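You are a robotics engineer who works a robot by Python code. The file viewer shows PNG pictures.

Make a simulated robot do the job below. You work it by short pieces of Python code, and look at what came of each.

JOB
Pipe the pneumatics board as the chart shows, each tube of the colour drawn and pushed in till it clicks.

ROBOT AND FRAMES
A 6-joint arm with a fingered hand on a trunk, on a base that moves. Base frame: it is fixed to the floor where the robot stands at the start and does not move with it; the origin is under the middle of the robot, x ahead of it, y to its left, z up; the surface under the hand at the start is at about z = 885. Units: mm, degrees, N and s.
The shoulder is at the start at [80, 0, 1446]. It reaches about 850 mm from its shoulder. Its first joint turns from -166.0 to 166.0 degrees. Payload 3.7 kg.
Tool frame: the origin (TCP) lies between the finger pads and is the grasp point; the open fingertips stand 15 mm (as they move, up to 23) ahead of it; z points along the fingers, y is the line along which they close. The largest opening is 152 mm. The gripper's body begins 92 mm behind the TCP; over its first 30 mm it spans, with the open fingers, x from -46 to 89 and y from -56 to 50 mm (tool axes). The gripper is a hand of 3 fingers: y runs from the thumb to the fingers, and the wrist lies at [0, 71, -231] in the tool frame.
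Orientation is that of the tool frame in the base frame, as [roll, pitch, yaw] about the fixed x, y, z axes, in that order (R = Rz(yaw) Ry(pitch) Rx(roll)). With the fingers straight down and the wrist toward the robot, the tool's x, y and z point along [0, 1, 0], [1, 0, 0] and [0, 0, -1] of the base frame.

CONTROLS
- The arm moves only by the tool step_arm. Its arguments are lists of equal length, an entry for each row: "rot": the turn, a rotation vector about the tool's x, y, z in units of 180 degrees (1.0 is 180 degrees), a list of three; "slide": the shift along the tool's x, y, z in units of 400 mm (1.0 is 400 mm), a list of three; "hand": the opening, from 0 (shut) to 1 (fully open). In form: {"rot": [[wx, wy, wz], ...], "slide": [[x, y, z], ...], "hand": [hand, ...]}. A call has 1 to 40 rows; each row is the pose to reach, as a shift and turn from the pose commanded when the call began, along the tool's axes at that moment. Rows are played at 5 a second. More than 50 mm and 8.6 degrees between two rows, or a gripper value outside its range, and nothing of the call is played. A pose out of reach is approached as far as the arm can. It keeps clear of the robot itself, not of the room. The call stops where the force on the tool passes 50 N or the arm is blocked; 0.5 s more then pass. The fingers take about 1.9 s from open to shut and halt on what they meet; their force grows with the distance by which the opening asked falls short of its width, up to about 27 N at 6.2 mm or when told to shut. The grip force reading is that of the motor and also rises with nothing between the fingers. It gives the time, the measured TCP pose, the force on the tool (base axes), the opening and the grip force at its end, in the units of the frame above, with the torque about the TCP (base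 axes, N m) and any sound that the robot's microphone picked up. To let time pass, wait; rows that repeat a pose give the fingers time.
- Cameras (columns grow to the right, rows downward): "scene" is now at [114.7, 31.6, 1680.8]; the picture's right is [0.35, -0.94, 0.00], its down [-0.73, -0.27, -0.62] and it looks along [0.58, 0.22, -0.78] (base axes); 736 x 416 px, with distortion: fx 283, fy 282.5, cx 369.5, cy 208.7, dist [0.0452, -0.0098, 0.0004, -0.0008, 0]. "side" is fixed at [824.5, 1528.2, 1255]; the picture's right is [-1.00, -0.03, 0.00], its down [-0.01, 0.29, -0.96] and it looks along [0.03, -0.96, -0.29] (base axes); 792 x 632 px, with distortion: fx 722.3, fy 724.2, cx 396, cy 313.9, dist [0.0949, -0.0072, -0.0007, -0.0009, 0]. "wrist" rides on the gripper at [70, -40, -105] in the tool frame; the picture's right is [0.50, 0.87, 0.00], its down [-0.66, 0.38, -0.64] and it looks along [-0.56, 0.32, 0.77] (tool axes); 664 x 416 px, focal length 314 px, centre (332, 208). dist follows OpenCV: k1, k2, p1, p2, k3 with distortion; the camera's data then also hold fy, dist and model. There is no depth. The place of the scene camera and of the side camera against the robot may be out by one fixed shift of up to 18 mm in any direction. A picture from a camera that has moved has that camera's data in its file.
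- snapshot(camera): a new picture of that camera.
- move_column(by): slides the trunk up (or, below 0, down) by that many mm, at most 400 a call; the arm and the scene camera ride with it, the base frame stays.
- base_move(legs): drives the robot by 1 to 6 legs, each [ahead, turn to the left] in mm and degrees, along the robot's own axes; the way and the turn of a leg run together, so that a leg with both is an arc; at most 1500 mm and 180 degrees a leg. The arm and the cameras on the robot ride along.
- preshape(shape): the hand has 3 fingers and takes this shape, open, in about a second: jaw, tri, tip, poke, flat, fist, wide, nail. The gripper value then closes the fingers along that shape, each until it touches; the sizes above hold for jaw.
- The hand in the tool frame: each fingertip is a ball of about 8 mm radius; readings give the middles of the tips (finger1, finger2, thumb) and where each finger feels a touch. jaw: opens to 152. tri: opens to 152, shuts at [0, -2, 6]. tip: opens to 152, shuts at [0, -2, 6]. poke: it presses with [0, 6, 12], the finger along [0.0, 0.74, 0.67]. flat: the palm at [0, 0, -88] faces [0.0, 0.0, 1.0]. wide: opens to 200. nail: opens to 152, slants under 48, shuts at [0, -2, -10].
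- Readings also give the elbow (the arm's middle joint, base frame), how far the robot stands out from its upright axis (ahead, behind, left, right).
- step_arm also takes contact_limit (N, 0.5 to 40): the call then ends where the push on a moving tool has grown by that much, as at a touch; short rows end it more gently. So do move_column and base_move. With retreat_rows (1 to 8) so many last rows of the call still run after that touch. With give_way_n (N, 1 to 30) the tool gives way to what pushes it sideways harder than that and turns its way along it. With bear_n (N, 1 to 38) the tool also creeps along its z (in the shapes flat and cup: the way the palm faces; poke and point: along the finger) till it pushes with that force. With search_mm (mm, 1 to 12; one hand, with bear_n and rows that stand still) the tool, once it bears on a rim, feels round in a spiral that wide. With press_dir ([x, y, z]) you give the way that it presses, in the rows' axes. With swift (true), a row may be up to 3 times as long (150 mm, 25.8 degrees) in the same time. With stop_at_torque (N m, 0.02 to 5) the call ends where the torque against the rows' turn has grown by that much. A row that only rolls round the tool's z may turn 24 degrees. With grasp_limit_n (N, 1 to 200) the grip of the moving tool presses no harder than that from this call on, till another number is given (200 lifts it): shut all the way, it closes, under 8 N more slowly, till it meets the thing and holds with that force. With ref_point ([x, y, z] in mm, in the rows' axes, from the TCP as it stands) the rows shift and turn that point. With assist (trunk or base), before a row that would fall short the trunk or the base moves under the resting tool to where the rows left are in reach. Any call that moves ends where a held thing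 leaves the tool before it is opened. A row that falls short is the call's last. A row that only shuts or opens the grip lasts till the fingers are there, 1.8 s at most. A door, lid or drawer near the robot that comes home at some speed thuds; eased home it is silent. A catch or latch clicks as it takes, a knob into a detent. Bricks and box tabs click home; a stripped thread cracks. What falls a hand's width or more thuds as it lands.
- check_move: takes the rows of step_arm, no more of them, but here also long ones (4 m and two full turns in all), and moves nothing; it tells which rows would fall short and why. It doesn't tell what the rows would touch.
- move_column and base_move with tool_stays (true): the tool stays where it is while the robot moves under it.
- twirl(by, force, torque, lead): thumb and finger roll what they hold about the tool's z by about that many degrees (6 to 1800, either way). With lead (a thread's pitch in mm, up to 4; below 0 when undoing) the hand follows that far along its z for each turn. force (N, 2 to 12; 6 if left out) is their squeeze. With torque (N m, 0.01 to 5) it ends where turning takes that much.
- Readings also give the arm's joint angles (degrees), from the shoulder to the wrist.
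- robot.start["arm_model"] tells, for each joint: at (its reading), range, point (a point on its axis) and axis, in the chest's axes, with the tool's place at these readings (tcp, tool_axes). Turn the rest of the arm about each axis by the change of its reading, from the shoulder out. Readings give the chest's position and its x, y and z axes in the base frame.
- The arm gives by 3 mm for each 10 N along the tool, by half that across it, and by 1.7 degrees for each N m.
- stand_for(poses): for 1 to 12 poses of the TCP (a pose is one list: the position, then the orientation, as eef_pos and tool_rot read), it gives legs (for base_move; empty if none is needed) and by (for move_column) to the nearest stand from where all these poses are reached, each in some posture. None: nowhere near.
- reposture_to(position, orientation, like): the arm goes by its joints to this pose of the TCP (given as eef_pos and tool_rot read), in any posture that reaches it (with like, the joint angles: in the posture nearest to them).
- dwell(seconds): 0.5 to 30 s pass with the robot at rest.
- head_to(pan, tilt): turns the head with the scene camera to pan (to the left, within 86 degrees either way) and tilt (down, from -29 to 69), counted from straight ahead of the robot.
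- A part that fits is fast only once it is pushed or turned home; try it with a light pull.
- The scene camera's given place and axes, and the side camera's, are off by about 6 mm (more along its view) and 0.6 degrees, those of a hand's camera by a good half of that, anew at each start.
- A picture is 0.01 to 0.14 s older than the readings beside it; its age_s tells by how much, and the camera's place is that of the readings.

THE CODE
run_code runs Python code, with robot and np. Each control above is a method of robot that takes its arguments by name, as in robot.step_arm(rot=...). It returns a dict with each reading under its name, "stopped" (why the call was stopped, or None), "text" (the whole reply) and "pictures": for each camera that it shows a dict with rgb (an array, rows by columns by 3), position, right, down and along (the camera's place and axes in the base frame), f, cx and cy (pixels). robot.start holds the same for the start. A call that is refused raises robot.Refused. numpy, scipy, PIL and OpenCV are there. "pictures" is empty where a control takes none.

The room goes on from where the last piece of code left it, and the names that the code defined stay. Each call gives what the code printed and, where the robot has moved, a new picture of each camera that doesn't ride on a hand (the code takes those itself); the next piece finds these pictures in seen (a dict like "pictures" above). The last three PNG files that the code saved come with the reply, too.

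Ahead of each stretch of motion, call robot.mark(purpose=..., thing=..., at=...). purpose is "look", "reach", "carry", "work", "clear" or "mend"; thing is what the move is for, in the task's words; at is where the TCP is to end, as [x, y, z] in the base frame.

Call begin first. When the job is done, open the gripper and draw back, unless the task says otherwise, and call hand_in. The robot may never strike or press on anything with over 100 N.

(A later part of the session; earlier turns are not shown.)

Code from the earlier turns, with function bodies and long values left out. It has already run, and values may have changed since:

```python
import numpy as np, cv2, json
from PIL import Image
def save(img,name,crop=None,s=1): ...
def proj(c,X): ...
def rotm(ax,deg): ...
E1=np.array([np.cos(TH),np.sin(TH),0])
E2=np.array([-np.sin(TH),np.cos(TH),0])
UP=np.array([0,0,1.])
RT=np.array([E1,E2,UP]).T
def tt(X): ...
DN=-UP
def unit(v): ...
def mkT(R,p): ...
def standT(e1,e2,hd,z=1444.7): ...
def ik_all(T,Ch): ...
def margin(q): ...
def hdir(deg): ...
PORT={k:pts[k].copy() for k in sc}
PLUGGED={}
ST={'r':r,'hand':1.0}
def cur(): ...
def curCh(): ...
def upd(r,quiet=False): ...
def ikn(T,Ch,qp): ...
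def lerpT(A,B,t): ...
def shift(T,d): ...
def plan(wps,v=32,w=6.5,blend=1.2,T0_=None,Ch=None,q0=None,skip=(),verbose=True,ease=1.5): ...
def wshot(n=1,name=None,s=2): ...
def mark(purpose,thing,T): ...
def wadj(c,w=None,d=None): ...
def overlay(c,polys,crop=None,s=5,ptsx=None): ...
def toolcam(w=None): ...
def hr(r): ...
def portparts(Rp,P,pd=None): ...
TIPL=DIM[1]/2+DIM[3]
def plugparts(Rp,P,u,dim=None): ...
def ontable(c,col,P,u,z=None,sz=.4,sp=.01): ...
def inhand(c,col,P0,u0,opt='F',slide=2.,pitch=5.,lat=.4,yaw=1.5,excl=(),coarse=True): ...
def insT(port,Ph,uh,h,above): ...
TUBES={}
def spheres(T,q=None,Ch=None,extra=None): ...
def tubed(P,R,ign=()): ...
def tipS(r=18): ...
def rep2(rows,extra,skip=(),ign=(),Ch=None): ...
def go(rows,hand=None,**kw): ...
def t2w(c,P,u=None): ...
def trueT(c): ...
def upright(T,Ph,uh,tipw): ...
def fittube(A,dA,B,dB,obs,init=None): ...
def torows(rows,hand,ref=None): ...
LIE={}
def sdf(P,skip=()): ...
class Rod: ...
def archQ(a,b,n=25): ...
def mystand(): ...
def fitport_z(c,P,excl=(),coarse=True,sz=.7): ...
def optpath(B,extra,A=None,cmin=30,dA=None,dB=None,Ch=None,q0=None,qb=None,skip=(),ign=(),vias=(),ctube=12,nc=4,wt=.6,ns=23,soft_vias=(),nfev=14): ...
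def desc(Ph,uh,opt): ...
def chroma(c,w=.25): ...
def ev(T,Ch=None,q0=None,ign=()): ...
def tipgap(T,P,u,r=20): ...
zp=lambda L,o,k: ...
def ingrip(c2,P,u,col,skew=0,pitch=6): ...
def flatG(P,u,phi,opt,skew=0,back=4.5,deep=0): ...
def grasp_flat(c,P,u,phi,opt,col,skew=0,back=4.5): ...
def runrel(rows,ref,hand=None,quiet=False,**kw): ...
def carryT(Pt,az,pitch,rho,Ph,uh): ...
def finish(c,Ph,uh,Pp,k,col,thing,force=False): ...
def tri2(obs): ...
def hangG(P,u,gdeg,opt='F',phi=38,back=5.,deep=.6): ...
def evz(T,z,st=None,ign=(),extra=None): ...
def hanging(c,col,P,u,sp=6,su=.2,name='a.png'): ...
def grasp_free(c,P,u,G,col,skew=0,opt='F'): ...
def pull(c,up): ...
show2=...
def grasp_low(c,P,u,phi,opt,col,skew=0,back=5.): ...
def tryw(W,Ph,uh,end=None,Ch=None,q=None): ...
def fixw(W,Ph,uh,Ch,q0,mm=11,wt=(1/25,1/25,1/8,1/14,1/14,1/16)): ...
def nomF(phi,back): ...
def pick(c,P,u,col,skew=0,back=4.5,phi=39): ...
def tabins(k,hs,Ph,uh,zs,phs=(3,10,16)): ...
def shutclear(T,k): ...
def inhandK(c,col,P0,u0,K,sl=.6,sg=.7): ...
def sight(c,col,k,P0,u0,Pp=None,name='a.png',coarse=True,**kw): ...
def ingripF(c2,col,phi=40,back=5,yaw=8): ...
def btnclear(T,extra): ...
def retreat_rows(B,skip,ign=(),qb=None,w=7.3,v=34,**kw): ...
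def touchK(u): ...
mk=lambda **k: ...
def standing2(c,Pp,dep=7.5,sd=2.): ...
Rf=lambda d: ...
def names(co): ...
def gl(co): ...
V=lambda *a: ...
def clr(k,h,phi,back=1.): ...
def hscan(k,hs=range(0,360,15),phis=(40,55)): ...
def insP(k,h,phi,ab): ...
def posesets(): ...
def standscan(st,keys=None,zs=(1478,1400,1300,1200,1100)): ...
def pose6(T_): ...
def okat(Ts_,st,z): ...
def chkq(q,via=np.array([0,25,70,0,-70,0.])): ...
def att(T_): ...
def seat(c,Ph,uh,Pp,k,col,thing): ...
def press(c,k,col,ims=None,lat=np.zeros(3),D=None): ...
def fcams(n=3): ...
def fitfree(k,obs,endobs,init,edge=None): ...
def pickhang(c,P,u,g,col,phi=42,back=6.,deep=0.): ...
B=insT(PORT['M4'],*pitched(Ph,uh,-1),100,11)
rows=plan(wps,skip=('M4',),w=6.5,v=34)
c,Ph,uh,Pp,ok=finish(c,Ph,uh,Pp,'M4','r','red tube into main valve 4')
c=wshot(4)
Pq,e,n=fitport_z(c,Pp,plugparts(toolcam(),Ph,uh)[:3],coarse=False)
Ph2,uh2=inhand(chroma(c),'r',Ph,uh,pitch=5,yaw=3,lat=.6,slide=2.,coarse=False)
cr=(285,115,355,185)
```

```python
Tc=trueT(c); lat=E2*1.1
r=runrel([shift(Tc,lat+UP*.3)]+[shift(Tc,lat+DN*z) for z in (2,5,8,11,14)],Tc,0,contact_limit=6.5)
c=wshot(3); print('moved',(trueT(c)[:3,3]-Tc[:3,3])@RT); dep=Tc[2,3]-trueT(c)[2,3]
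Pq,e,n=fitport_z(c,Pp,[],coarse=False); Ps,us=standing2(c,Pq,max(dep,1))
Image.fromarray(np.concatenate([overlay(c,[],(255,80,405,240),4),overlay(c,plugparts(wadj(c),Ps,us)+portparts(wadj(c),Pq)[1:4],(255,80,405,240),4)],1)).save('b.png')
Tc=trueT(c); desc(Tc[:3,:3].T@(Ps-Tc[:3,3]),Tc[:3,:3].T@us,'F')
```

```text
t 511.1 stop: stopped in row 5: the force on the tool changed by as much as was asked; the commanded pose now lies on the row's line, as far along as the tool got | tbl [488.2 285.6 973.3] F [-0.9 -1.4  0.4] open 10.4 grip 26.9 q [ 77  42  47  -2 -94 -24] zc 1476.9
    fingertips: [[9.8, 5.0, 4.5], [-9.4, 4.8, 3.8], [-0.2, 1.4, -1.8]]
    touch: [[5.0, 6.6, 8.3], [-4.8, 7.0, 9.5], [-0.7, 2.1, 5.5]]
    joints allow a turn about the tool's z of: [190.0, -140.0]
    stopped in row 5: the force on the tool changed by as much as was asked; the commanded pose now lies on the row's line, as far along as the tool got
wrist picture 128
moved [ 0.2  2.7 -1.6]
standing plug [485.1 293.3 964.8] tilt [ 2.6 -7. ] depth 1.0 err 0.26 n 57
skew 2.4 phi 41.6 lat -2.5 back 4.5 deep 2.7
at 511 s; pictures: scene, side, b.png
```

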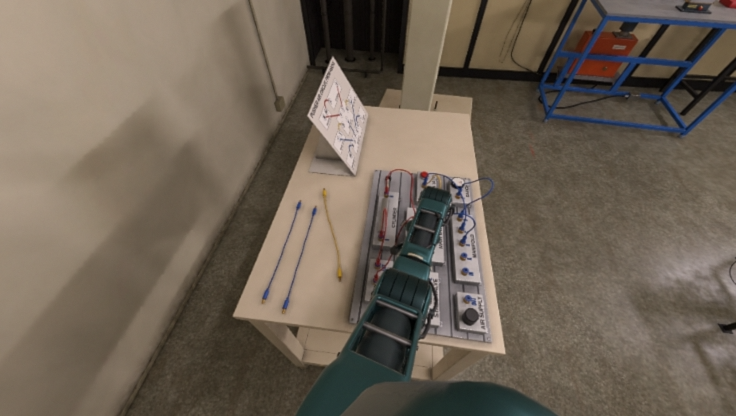

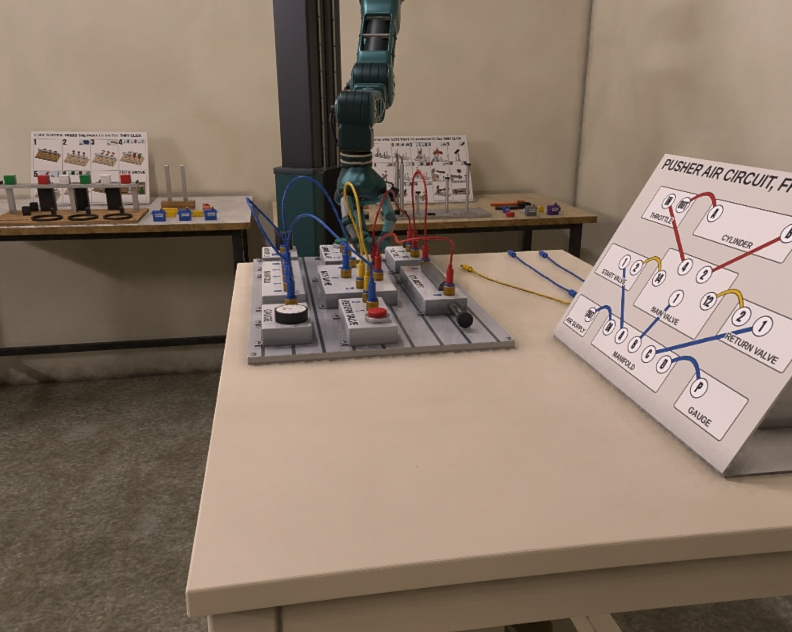

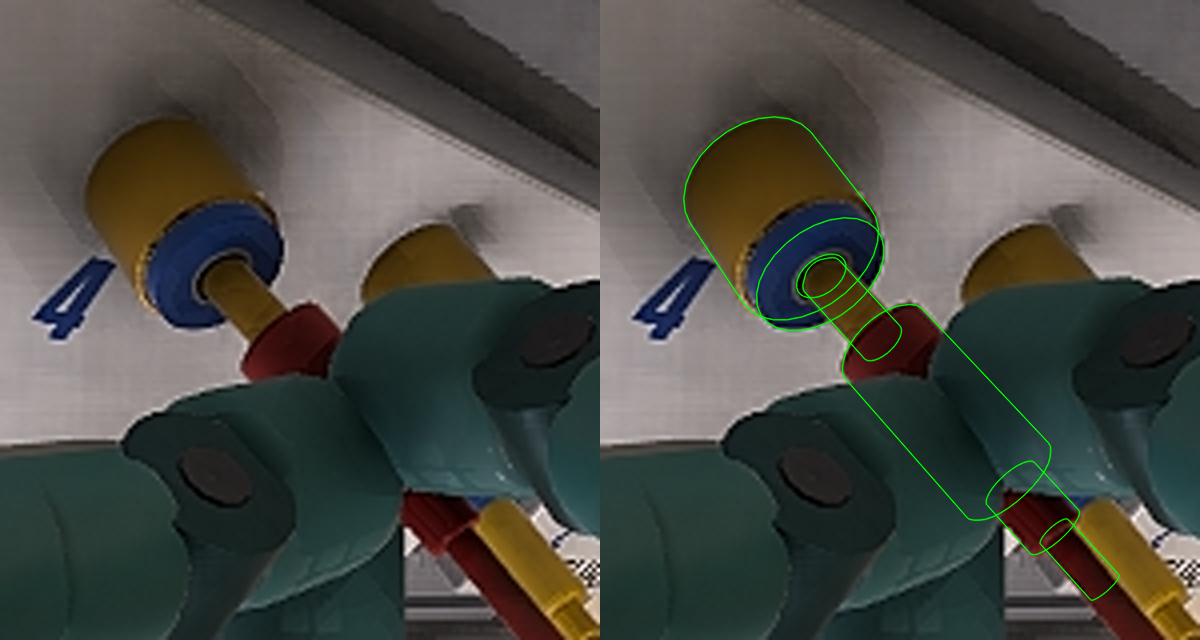

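```python
u0_=nomF(47,5)[1]; K_=touchK(u0_); print('K',K_)
t_=ST['r']['touch']; K2=(np.array(t_[0])+np.array(t_[1]))/2; print(K2)
Pa,ua=inhandK(c,'r',K_+u0_*5,u0_,np.array([.2,7.6,9.4]))
tip,uw=t2w(c,Pa+ua*TIPL,ua); print('tip-port',(tip-Pq)@RT,'tilt',np.degrees(uw@RT)[:2],'port',tt(Pq))
Kw=t2w(c,np.array([.2,7.6,9.4])); print('pinch - port',(Kw-Pq)@RT)
Image.fromarray(np.concatenate([overlay(c,[],(255,80,405,240),4),overlay(c,plugparts(toolcam(),Pa,ua)+portparts(wadj(c),Pq)[1:4],(255,80,405,240),4)],1)).save('b.png')
```

```text
K [0.1 7.2 9.3]
[0.1 6.8 8.9]
in hand P [ 1.2  4.  13.2] u [0.023, -0.736, 0.677] tip [  1.7 -14.2  29.9] err 0.20 n 60 [0.3 0.2 0.4 0.9 0.7]
skew -1.3 phi 47.4 lat -1.0 back 5.4 deep 0.4
tip-port [-0.4 -0.9 -1.6] tilt [ -0.3 -13.2] port [486.1 290.2 941.4]
pinch - port [ 0.7  5.8 27.6]
at 511 s; pictures: b.png
```

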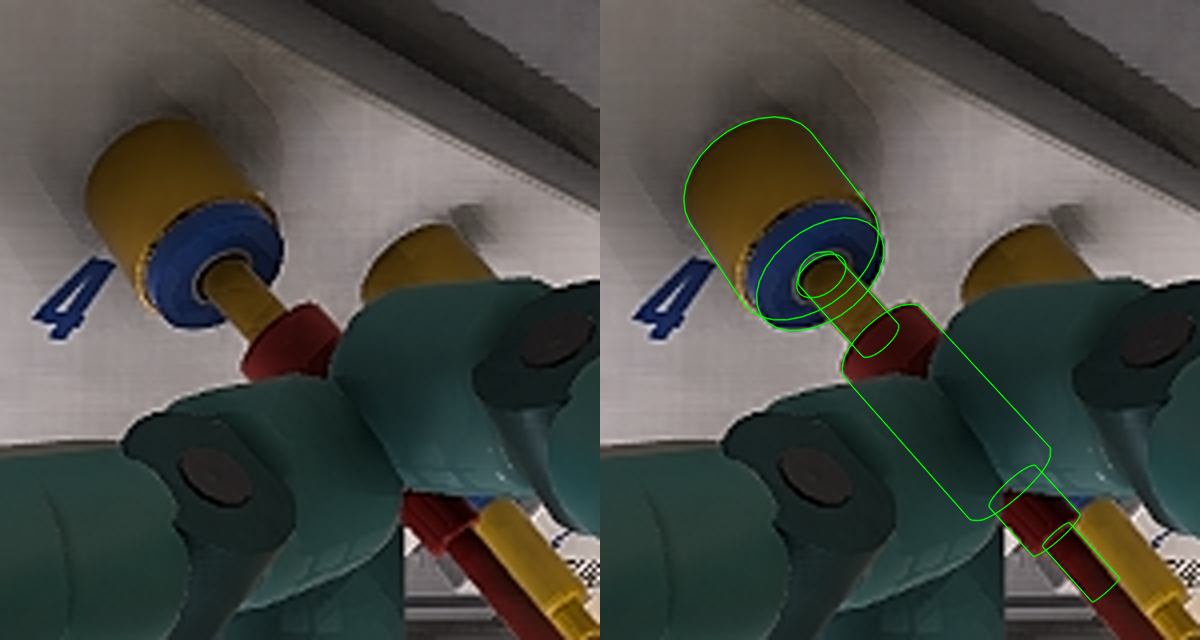

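```python
Ph,uh=Pa,ua
for hh in (95,100): print(shutclear(insT(PORT['M4'],Ph,uh,hh,-18),'M4'))
Tc=trueT(c); tip,uw=t2w(c,Ph+uh*TIPL,uh); tgt=np.r_[(tip[:2]+Pq[:2])/2,tip[2]]
Bu=upright(Tc,Ph,uh,tgt); 
def about(t):
    T_=lerpT(Tc,Bu,t); T_[:3,3]=tip+(tgt-tip)*t-T_[:3,:3]@(Ph+uh*TIPL); return T_
rows=[about(t) for t in (.25,.6,.9,1)]+[shift(Bu,DN*z) for z in (2,5,8,11,13)]
r=runrel(rows,Tc,0,contact_limit=6.)
c=wshot(3); print('moved',(trueT(c)[:3,3]-Bu[:3,3])@RT); dep=Bu[2,3]-trueT(c)[2,3]+1.3
Pq,e,n=fitport_z(c,Pp,[],coarse=False); Ps,us=standing2(c,Pq,max(dep,1))
Image.fromarray(np.concatenate([overlay(c,[],(255,80,405,240),4),overlay(c,plugparts(wadj(c),Ps,us)+portparts(wadj(c),Pq)[1:4],(255,80,405,240),4)],1)).save('b.png')
Tc=trueT(c); desc(Tc[:3,:3].T@(Ps-Tc[:3,3]),Tc[:3,:3].T@us,'F'); print('pinch - port',(t2w(c,np.array([.2,7.6,9.4]))-Pq)@RT)
```

```text
shut c12(47) thumb [20.0, 13.0, 12.0, 17.0] t24
shut c7(47) thumb [20.0, 11.0, 7.0, 15.0] t29
t 513.3 stop: stopped in row 9: the force on the tool changed by as much as was asked; the commanded pose now lies on the row's line, as far along as the tool got | tbl [488.8 277.6 965.5] F [-1.3  0.2  0.6] open 10.3 grip 26.8 q [ 79  29  65   2 -87 -26] zc 1476.5
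    fingertips: [[9.8, 5.0, 4.5], [-9.4, 4.8, 3.8], [-0.2, 1.4, -1.8]]
    touch: [[5.5, 7.3, 9.0], [-4.5, 6.8, 9.7], -]
    joints allow a turn about the tool's z of: [210.0, -130.0]
    stopped in row 9: the force on the tool changed by as much as was asked; the commanded pose now lies on the row's line, as far along as the tool got
wrist picture 129
moved [ 0.4 -0.9 -4.1]
standing plug [486.1 288.5 960.3] tilt [0.9 2.9] depth 7.1 err 0.23 n 39
skew 0.4 phi 44.4 lat -1.4 back 5.4 deep 0.9
pinch - port [ 0.8 -1.  22.8]
at 513 s; pictures: scene, side, b.png
```

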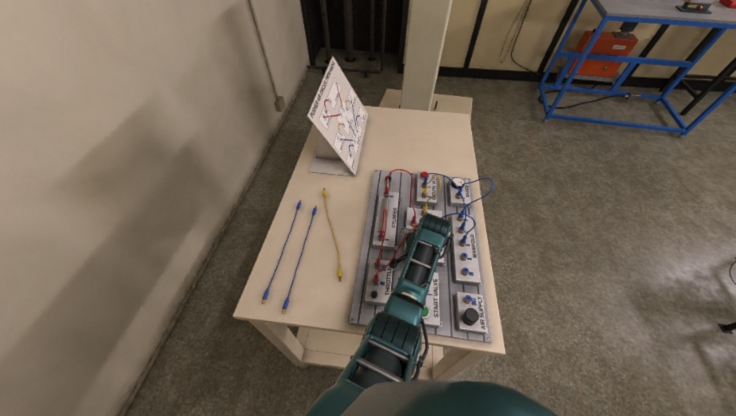

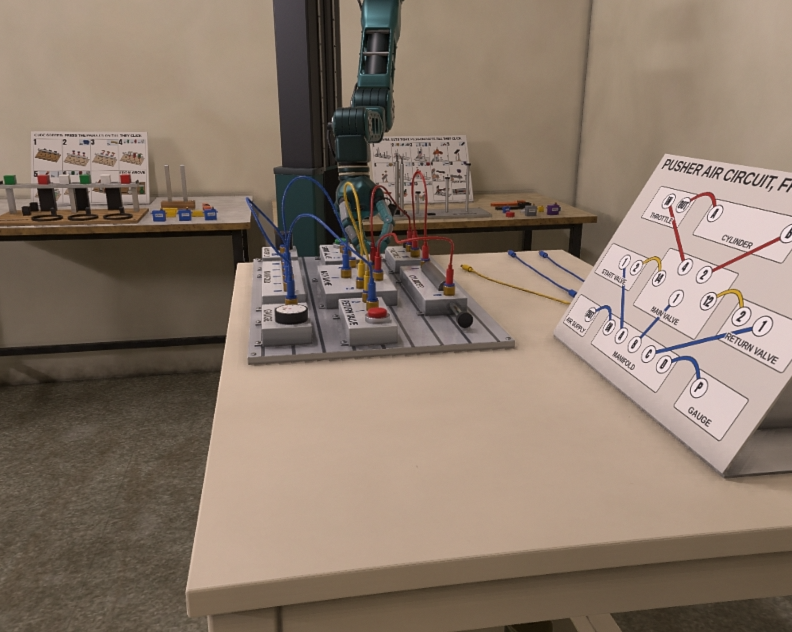

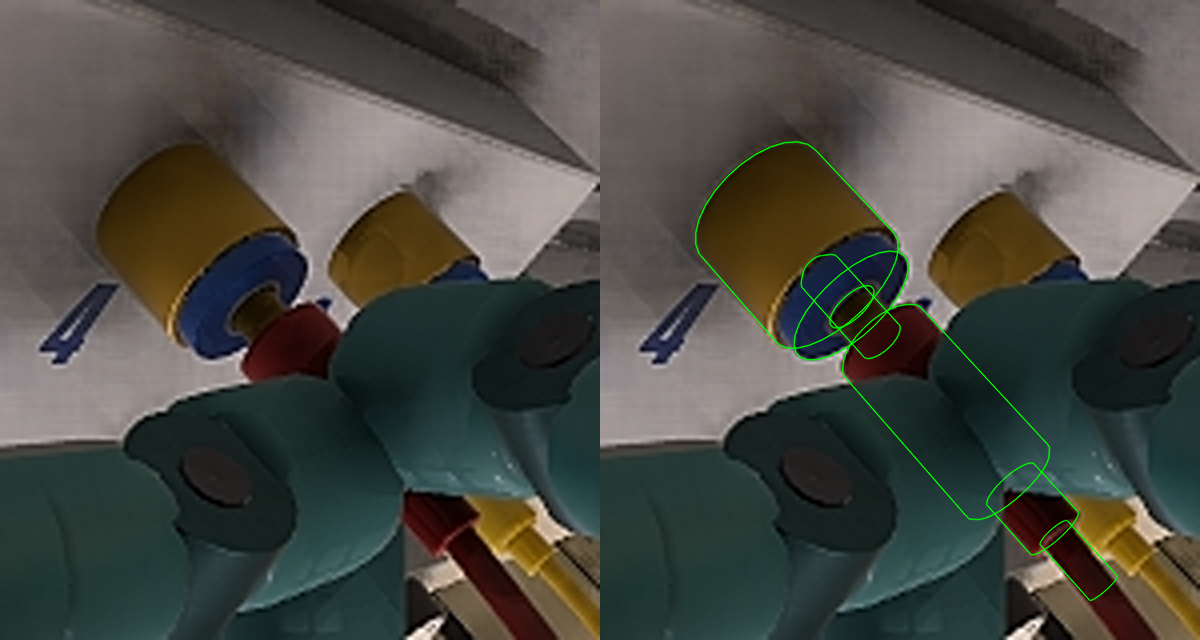

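```python
c,ok=press(c,'M4','r',lat=E2*.7); print(ok)
```

```text
t 514.4 stop: None | tbl [489.2 277.6 959.9] F [-1.4 -3.7 18.8] open 10.9 grip 26.9 q [ 80  29  62   3 -83 -26] zc 1476.2
    fingertips: [[9.8, 5.0, 4.5], [-9.4, 4.8, 3.8], [-0.2, 1.4, -1.8]]
    touch: [[5.2, 7.5, 8.8], [-5.3, 6.6, 9.0], [-0.1, 3.3, 5.8]]
    joints allow a turn about the tool's z of: [210.0, -130.0]
    heard: snap
wrist picture 130
moved [ 0.6  0.5 -6.7]
t 515.2 stop: None | tbl [488.9 278.5 960. ] F [-0.7 -1.7 -4.7] open 10.3 grip 26.9 q [ 79  29  64   2 -86 -26] zc 1476.0
    fingertips: [[9.8, 5.0, 4.5], [-9.4, 4.8, 3.8], [-0.2, 1.4, -1.8]]
    touch: [[4.7, 7.1, 9.4], [-4.4, 6.8, 10.6], -]
    joints allow a turn about the tool's z of: [210.0, -130.0]
wrist picture 131
moved [-1.2 -0.4 -0.5]
True
at 515 s; pictures: scene, side, b.png
```

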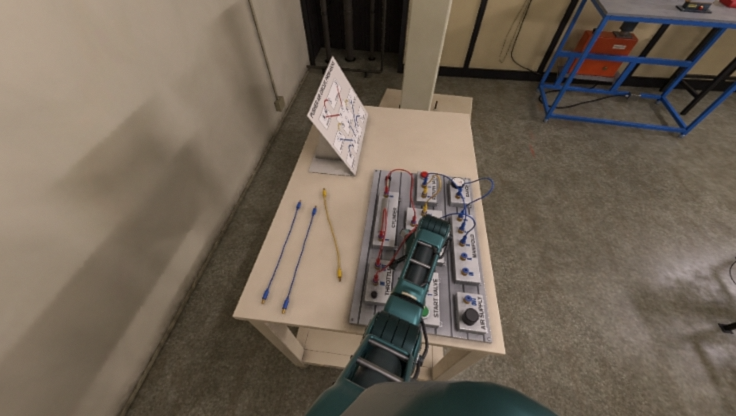

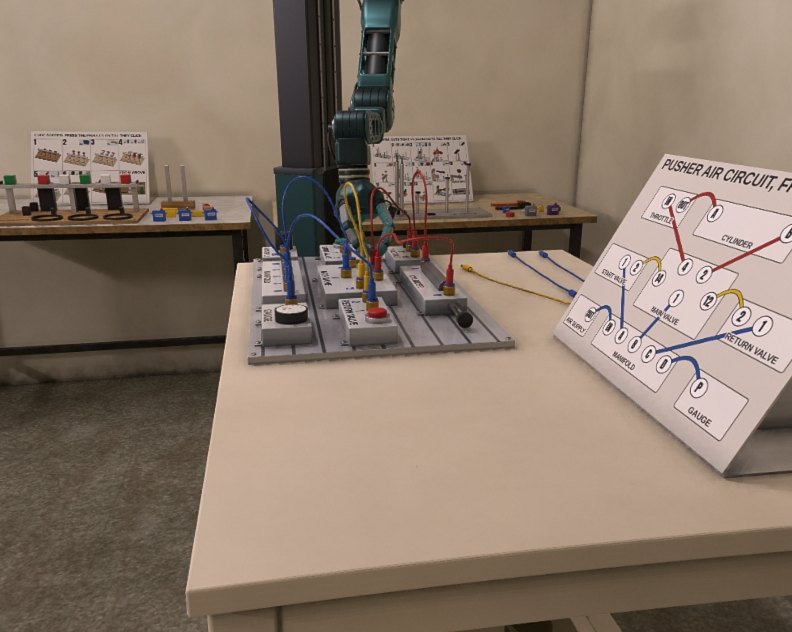

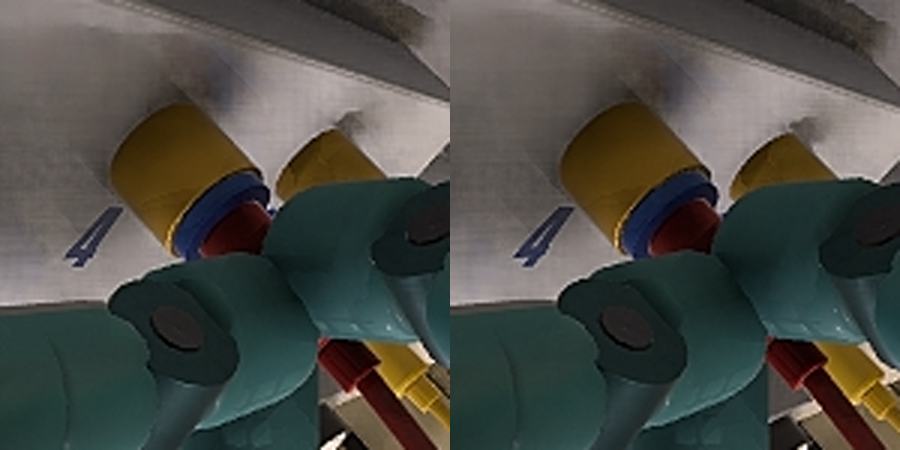

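```python
cams=fcams(5)
Image.fromarray(overlay(cams[0],[],(250,175,360,325),7,ptsx=proj(cams[0],[LIE[k][0] for k in ('yN_l','b2_l','b1_l')]))).save('a.png')
Image.fromarray(overlay(cams[1],[],(330,160,590,320),5,ptsx=proj(cams[1],[LIE[k][0] for k in ('yN_l','b2_l','b1_l')]))).save('b.png')
print(mystand())
for z in (1280,1240,1200,1160,1120):
    for sk in (-20,-12,-5,5):
        G=flatG(*LIE['yN_l'],40,'F',sk,4); Ch=standT(*mystand(),z); s_=ik_all(G,Ch)
        if s_:
            q=s_[0]; P_,R_=spheres(G,q,Ch); print(z,sk,q.round().astype(int).tolist(),round(margin(q)),'arm clear',(sdf(P_[-4:])-R_[-4:]).round().tolist(),'tubes',round(tubed(P_,R_).min()))
```

```text
(np.float64(439.9718843550091), np.float64(-316.0889879660708), np.float64(152.3))
1240 -5 [44, 57, 21, -143, -14, -36] 1 arm clear [126.0, 109.0, 111.0, 92.0] tubes 115
1240 5 [48, 56, 24, 152, -11, 28] 4 arm clear [109.0, 86.0, 88.0, 91.0] tubes 85
1200 -12 [41, 55, 35, -91, -18, -89] 15 arm clear [84.0, 85.0, 86.0, 80.0] tubes 133
1200 -5 [44, 53, 40, -72, -9, -108] 20 arm clear [69.0, 74.0, 79.0, 76.0] tubes 114
1200 5 [48, 52, 41, 59, -6, 121] 21 arm clear [61.0, 65.0, 75.0, 76.0] tubes 84
1160 -20 [38, 59, 35, -83, -30, -98] 15 arm clear [65.0, 71.0, 76.0, 75.0] tubes 148
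1160 -12 [41, 54, 45, -64, -21, -118] 25 arm clear [40.0, 52.0, 64.0, 69.0] tubes 132
1160 -5 [44, 52, 49, -37, -14, -144] 28 arm clear [30.0, 44.0, 59.0, 66.0] tubes 113
1160 5 [48, 52, 50, 24, -13, 156] 16 arm clear [22.0, 43.0, 58.0, 66.0] tubes 84
1120 -20 [38, 59, 43, -69, -32, -114] 23 arm clear [26.0, 41.0, 57.0, 65.0] tubes 147
1120 -12 [41, 55, 51, -49, -25, -134] 31 arm clear [5.0, 26.0, 47.0, 60.0] tubes 132
1120 -5 [44, 54, 55, -25, -21, -156] 16 arm clear [-3.0, 19.0, 42.0, 58.0] tubes 113
1120 5 [48, 54, 56, 16, -20, 165] 7 arm clear [-7.0, 18.0, 41.0, 58.0] tubes 83
at 515 s; pictures: a.png, b.png
```

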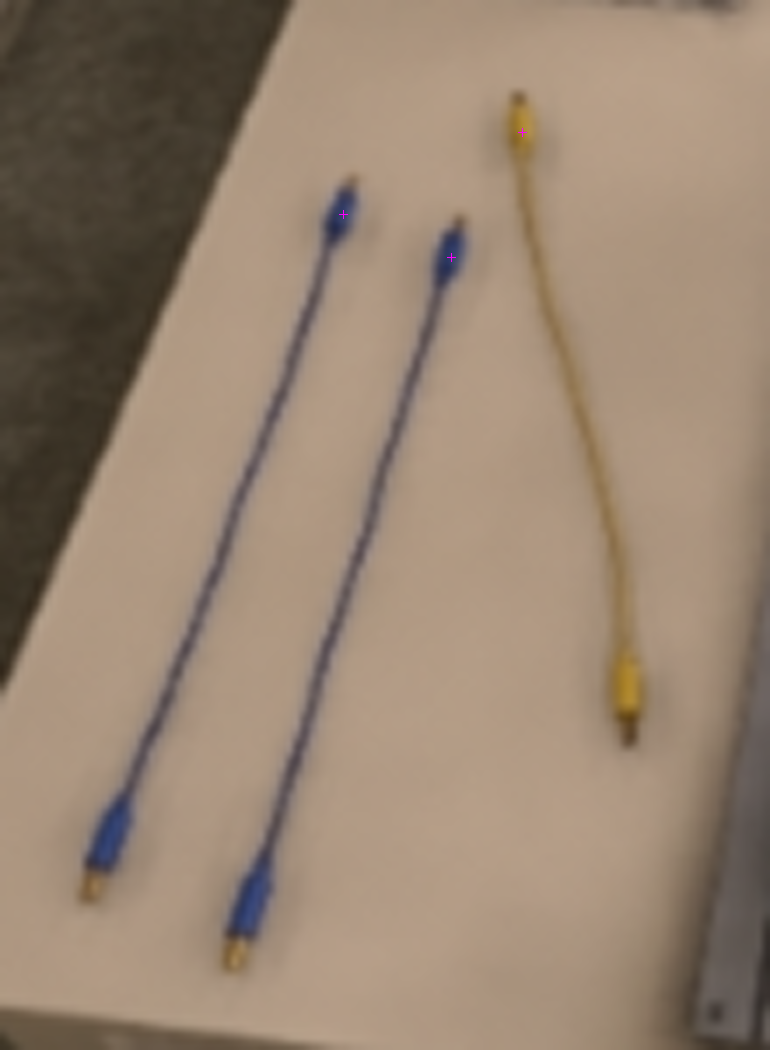

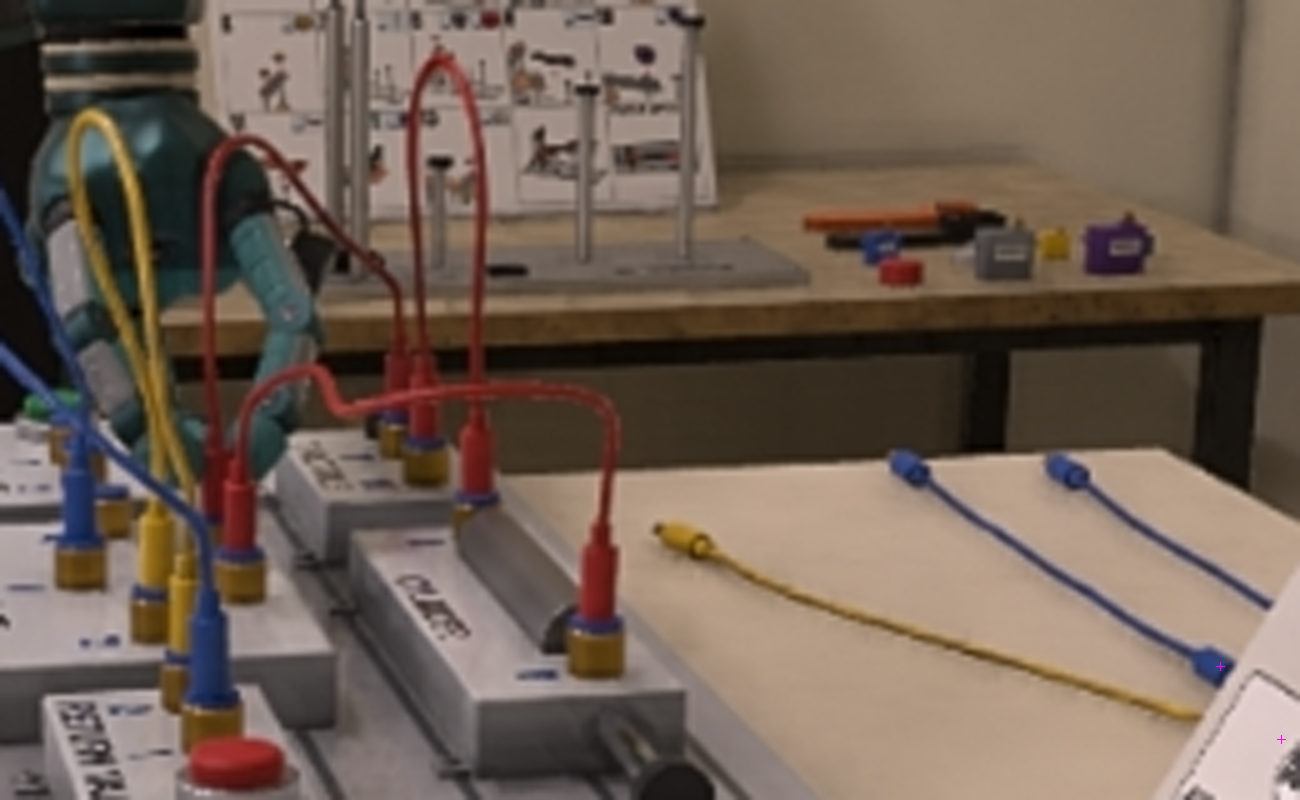

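```python
o2=zp([(213,440),(208,300),(208,200),(218,155),(245,140),(280,165),(320,205),(370,255),(397,295),(398,345)],(330,160),5)
TUBES['r3']=fittube(PORT['M4']+UP*31,UP,PORT['TI']+UP*31,UP,[(cams[1],o2)],init=archQ('M4','TI')[[4,9,15,20,25]])
DZ=298; Gy=flatG(*LIE['yN_l'],40,'F',-11,4); B=shift(Gy,UP*(20+DZ)); qb=ikn(B,curCh(),np.array([41,55,41,-75,-19,-107.])); print(qb)
T=cur(); gh=hdir(100); back=unit(-gh*.75+UP*.66+E1*.12)
Rf=lambda d:rotm(np.cross(UP,gh),-d)
rel=[shift(T,UP*1.5-gh*1),shift(T,UP*6-gh*6),mkT(Rf(1)@T[:3,:3],T[:3,3]+back*28),mkT(Rf(3)@T[:3,:3],T[:3,3]+back*55)]; A_=mkT(Rf(7)@T[:3,:3],T[:3,3]+back*88)
wps=optpath(B,tipS(22),A=A_,dA=back+UP*.6,dB=hdir(130),qb=qb,cmin=45,ctube=32,wt=2.5,nc=5,nfev=25,soft_vias=[(.25,V(520,200,1130)),(.55,V(420,290,1220))])
rows=rel+plan([A_]+wps,T0_=rel[-1],blend=.8,skip=('M4',),w=7.5,v=42); rep2(rows,tipS(22),('M4',))
print(len(rows)); print(robot.check_move(**torows(rows[:40],hr(20)))['text'])
```

```text
tube [[486, 290, 974], [487, 285, 1011], [485, 266, 1044], [475, 236, 1063], [459, 202, 1063], [440, 173, 1047], [417, 152, 1025], [394, 135, 1000]] len 295 cost 34
[  41.5   54.1   46.2  -59.9  -19.8 -121.7]
rows 26 min margin 18@1 min clear 35@0 max dq 22 max step [34.6  8.2] end q [  41   54   46  -60  -20 -122]
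 path [[489, 278, 962], [504, 233, 1000], [524, 192, 1059], [497, 206, 1116], [420, 262, 1155], [316, 334, 1188], [220, 404, 1214], [157, 465, 1222]]
 clear [8, 9, 12, 26, 31, 49, 62, 75, 89, 105, 120, 133, 146, 152, 155, 156, 156, 161, 170, 182, 197, 209, 226, 224, 203, 183, 164, 145, 133, 131]
 tubes [-5, -4, -2, -3, 0, 4, 19, 27, 31, 30, 30, 31, 34, 40, 51, 41, 33, 37, 47, 64, 85, 109, 134, 161, 186, 209, 231, 250, 254, 255]
30
every row is in reach
fingertips at the last pose, as now bent (base frame): [[553.0, 350.0, 1218.0], [534.0, 345.0, 1219.0], [544.0, 344.0, 1225.0]]
at 515 s; pictures: scene, side
```

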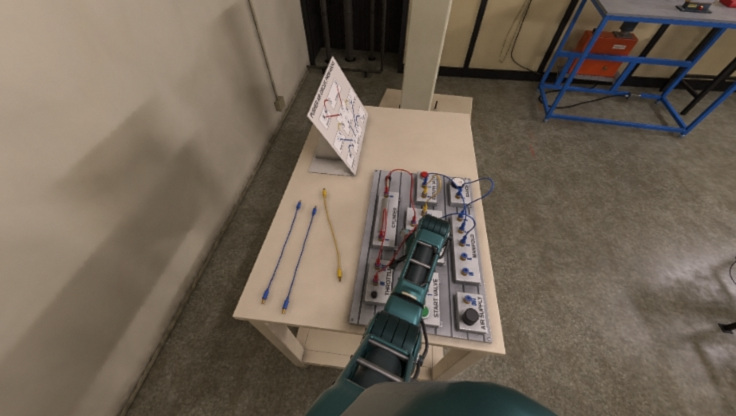

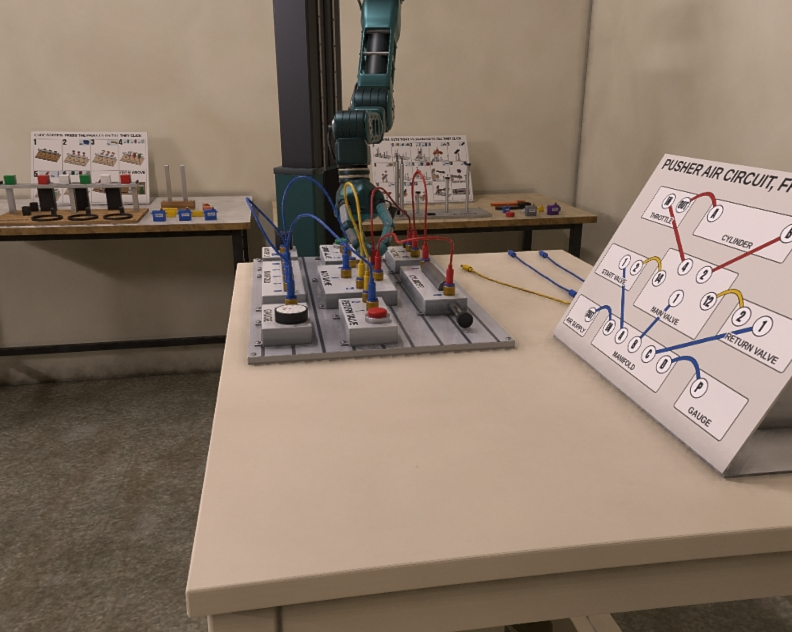

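```python
back=unit(-gh*.75+UP*.66+E1*.17)
rows=[shift(T,UP*1.5-gh*1),shift(T,UP*6-gh*6),mkT(Rf(1)@T[:3,:3],T[:3,3]+back*28),mkT(Rf(3)@T[:3,:3],T[:3,3]+back*58),mkT(Rf(7)@T[:3,:3],T[:3,3]+back*86),mkT(Rf(9)@T[:3,:3],T[:3,3]+back*100)]
rep2(rows,tipS(20),('M4',),('r3',))
mark('clear','red tube at main valve 4',rows[-1])
r=go(rows,[hr(16),hr(18),hr(20),hr(20),hr(21),hr(21)])
cams=fcams(); c=wshot(1)
Image.fromarray(overlay(cams[1],[],(320,150,450,300),6)).save('a.png')
Image.fromarray(overlay(cams[0],[],(355,190,455,310),8)).save('b.png')
save(c['rgb'],'c.png',None,1.5)
```

```text
path [[489, 278, 962], [490, 273, 966], [497, 259, 978], [506, 237, 997], [514, 217, 1015], [518, 207, 1024]]
 clear [8, 9, 12, 28, 46, 53]
 tubes [29, 32, 43, 62, 74, 79]
t 517.0 stop: None | tbl [ 519.7  208.3 1029.8] F [-0.1  0.2  0. ] open 25.8 grip 0.1 q [ 89  15  97   8 -98 -33] zc 1477.1
    fingertips: [[17.3, 11.1, 5.8], [-18.1, 10.3, 6.3], [-0.6, -20.9, 5.5]]
    joints allow a turn about the tool's z of: [210.0, -120.0]
wrist picture 132
at 517 s; pictures: scene, side, a.png, b.png, c.png
```

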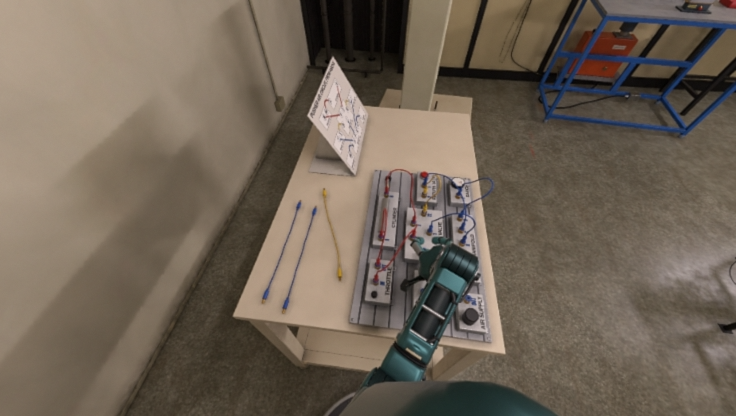

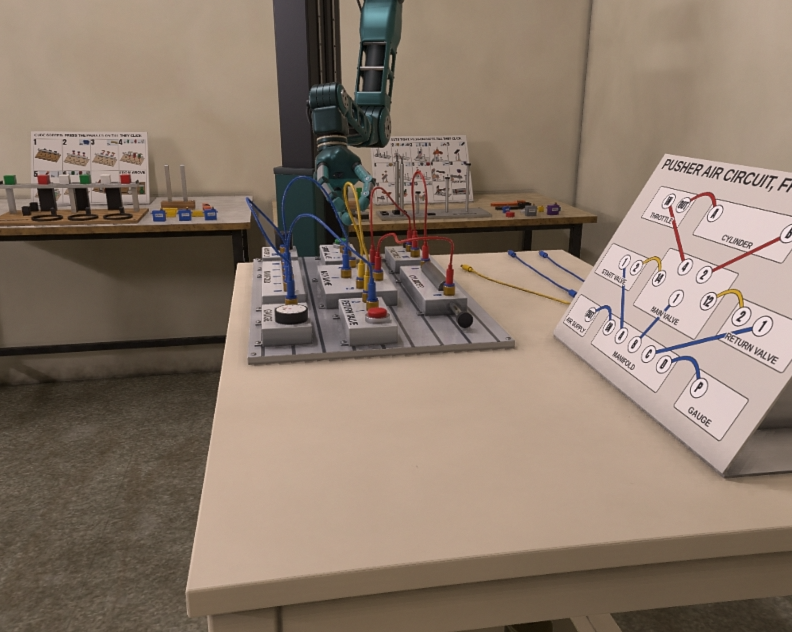

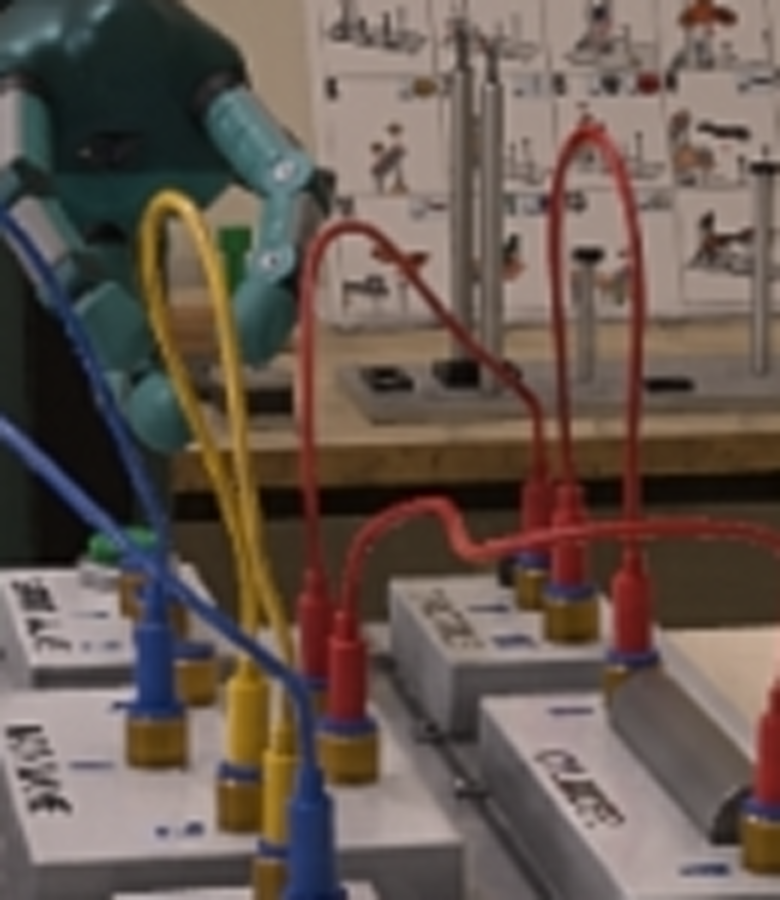

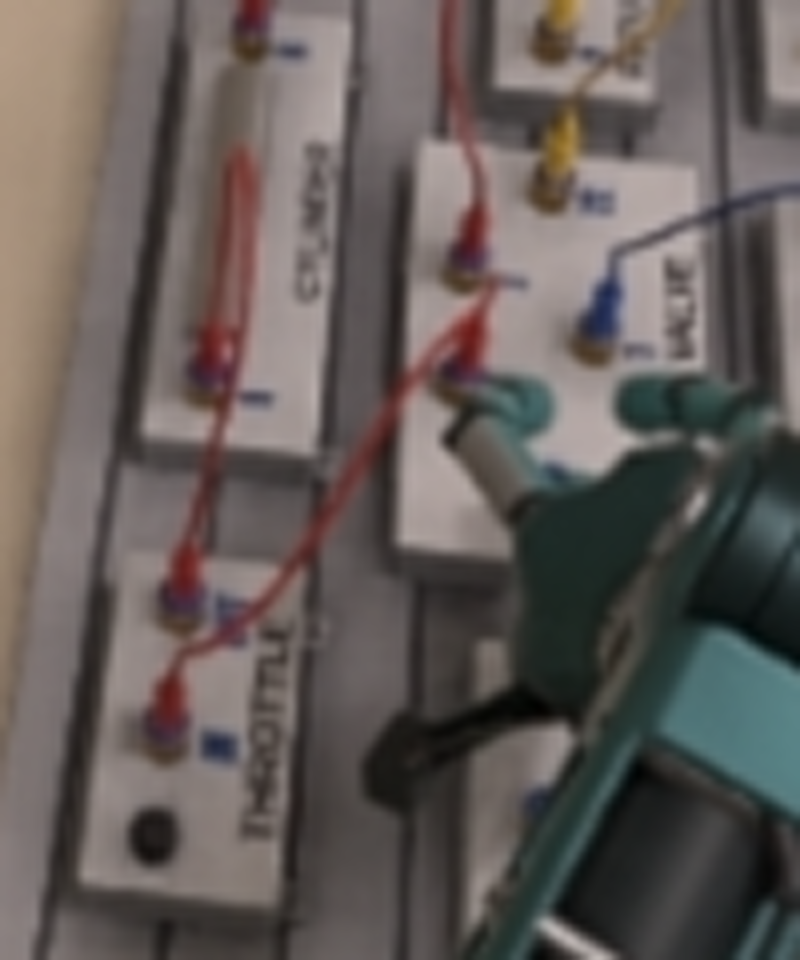

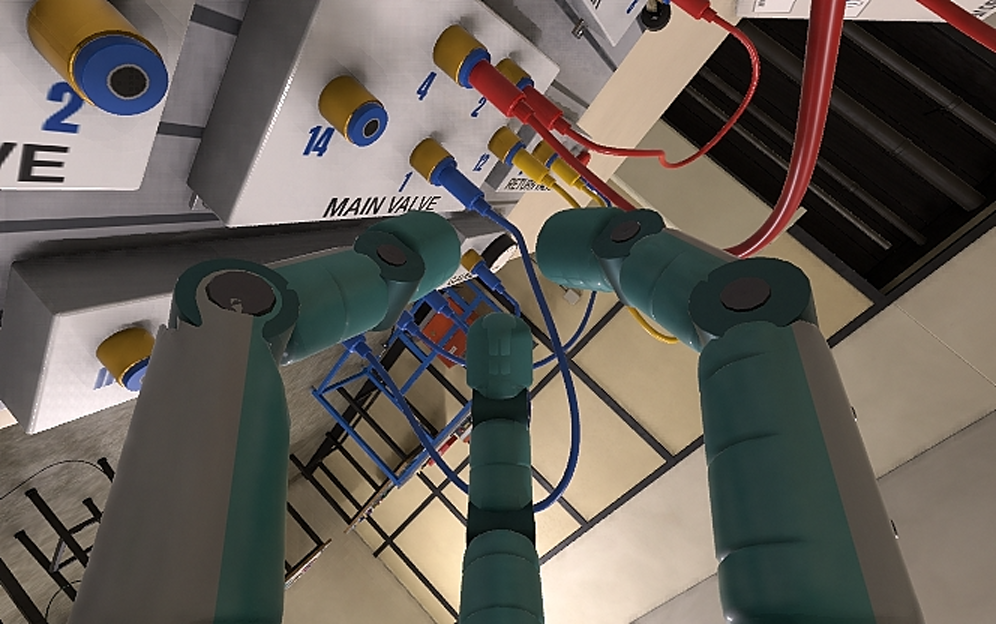

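```python
o1=zp([(180,660),(225,635),(270,595),(320,530),(370,445),(420,370),(465,320),(492,285)],(355,190),8)
o2=zp([(315,560),(308,440),(305,320),(315,255),(350,227),(390,250),(440,305),(490,360),(535,405),(540,470)],(320,150),6)
TUBES['r3']=fittube(PORT['M4']+UP*31,UP,PORT['TI']+UP*31,UP,[(cams[0],o1),(cams[1],o2)],init=TUBES['r3'][[6,13,20,26,33]])
PL0=dict(PLUGGED); TB0=dict(TUBES)
for a_,b_ in (('S2','M14'),('S1','A'),('SUP','IN')):
    hscan(a_,phis=(42,50)); hscan(b_,phis=(36,47)); PLUGGED[a_]='x'; PLUGGED[b_]='x'; TUBES[a_+b_]=archQ(a_,b_)
PLUGGED.clear(); PLUGGED.update(PL0); TUBES.clear(); TUBES.update(TB0)
wps=optpath(B,tipS(22),dA=UP+E1*.15-E2*.1,dB=hdir(130),qb=qb,cmin=45,ctube=32,wt=2.5,nc=5,nfev=25,soft_vias=[(.25,V(520,205,1130)),(.55,V(420,290,1220))])
rows=plan(wps,blend=.8,w=7.5,v=42); rep2(rows,tipS(22))
print(len(rows)); print(robot.check_move(**torows(rows[:40],hr(20)))['text'])
```

```text
tube [[486, 290, 974], [487, 282, 1011], [486, 262, 1044], [474, 232, 1063], [455, 200, 1062], [438, 170, 1045], [419, 142, 1026], [396, 129, 1001]] len 297 cost 12
S2
  phi 42 60:7/13 105:2/53 120:8/66 135:16/78 150:18/90 165:18/85 180:18/62 195:18/38 210:18/12 225:19/-5 255:9/-1
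  phi 50 60:5/18 120:5/72 135:13/86 150:13/96 165:10/89 180:12/63 195:13/35 210:13/3
M14
  phi 36 90:14/7 105:17/34 120:23/44 135:22/47 150:22/29 165:22/9 285:5/-1 330:8/-5
  phi 47 75:4/-1 105:5/44 120:16/54 135:15/52 150:15/35 165:15/10 330:7/-3
S1
  phi 42 15:12/3 30:16/-1 45:12/27 135:13/31 150:12/23 165:12/16 180:5/8 195:1/-1 225:8/-5 240:7/0
  phi 50 15:5/-1 30:2/-2 45:10/30 135:11/34 150:5/26 165:8/18 180:6/10 195:1/1 225:5/-2 240:5/4
A
  phi 36 45:19/6 60:11/-2 75:6/1 90:4/35 105:6/43 120:11/37 135:19/29 150:18/22 165:11/13 180:6/4 195:4/-5 210:7/-5 225:12/1 240:8/8
  phi 47 45:15/0 75:0/5 105:0/43 120:7/41 135:15/34 150:15/26 165:14/18 180:7/10 195:3/0 210:3/-5 225:8/0 240:6/-1
SUP
  phi 42 15:4/-5 30:5/0 45:5/20 120:0/89 135:6/98 150:5/97 165:5/84 180:6/73 195:10/64 210:16/55 225:19/39 240:20/18 255:9/-1
  phi 50 30:3/4 45:4/23 120:0/93 135:4/99 150:3/99 165:3/89 180:5/76 195:11/66 210:13/56 225:13/40 240:13/15
IN
  phi 36 75:16/0 90:14/34 105:18/44 120:23/37 135:22/30 150:19/22 165:12/15 180:6/6 195:4/-3 225:12/-2 330:7/-4
  phi 47 75:4/5 105:6/46 120:16/42 135:15/34 150:15/26 165:14/19 180:8/11 195:3/1 210:3/-5 225:8/-3 240:7/-4
rows 26 min margin 18@0 min clear 63@0 max dq 7 max step [27.   7.5] end q [  42   54   45  -62  -19 -120]
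 path [[521, 208, 1034], [522, 209, 1091], [483, 237, 1130], [426, 277, 1156], [360, 320, 1176], [295, 360, 1195], [235, 398, 1210], [188, 433, 1220], [157, 465, 1222]]
 clear [63, 81, 101, 119, 127, 132, 137, 144, 153, 161, 165, 171, 180, 189, 198, 209, 221, 231, 214, 199, 183, 169, 155, 142, 133, 131]
 tubes [21, 27, 29, 30, 33, 40, 43, 53, 44, 40, 42, 48, 60, 66, 74, 90, 110, 133, 158, 181, 207, 225, 242, 251, 254, 255]
26
every row is in reach
fingertips at the last pose, as now bent (base frame): [[560.0, 349.0, 1208.0], [525.0, 339.0, 1209.0], [537.0, 364.0, 1232.0]]
at 517 s; pictures: scene, side
```

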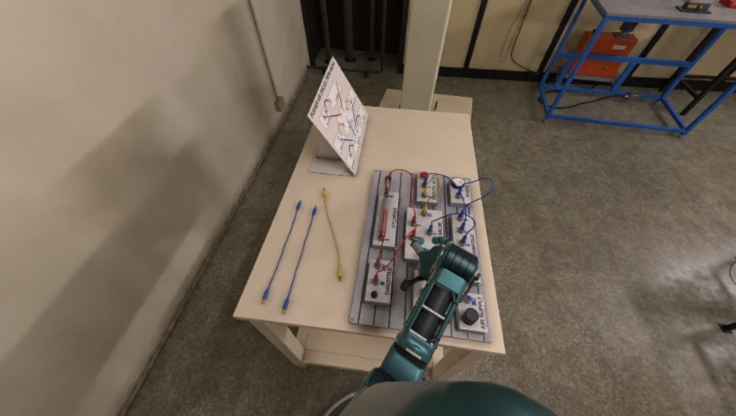

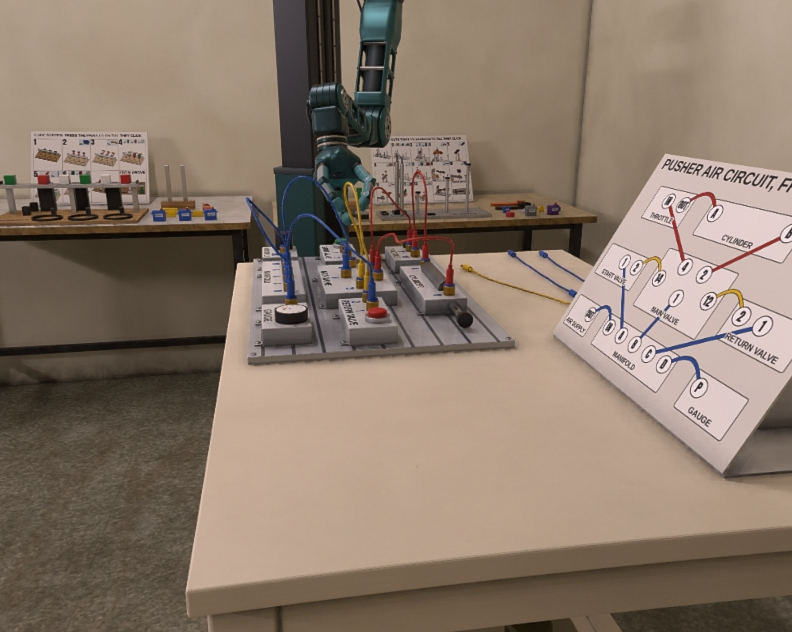

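```python
mark('reach','yellow tube',Gy)
r=go(rows,hr(21))
if not r['stopped']:
    dz=cur()[2,3]-(Gy[2,3]+20); r=upd(robot.move_column(by=-float(round(dz,1))))
    c=wshot(3); P,u=ontable(c,'y',*LIE['yN_l']); show2(c,P,u)
```

```text
t 522.6 stop: None | tbl [ 153.9  464.3 1219.3] F [-0.5  0.6  0.9] open 25.8 grip 0.0 q [  41   54   46  -62  -20 -120] zc 1477.1
    fingertips: [[17.3, 11.1, 5.8], [-18.1, 10.3, 6.3], [-0.6, -20.9, 5.5]]
    joints allow a turn about the tool's z of: [40.0, 0.0]
t 526.8 stop: None | tbl [153.7 464.1 925.3] F [-0.2 -0.8  0.9] open 25.8 grip 0.0 q [  41   54   46  -62  -20 -120] zc 1180.1
    fingertips: [[17.3, 11.1, 5.8], [-18.1, 10.3, 6.3], [-0.6, -20.9, 5.5]]
wrist picture 133
plug at [154.  472.9 891.1] yaw 105.4 pitch 0.2 err 0.21 n 73
at 527 s; pictures: scene, side, a.png
```

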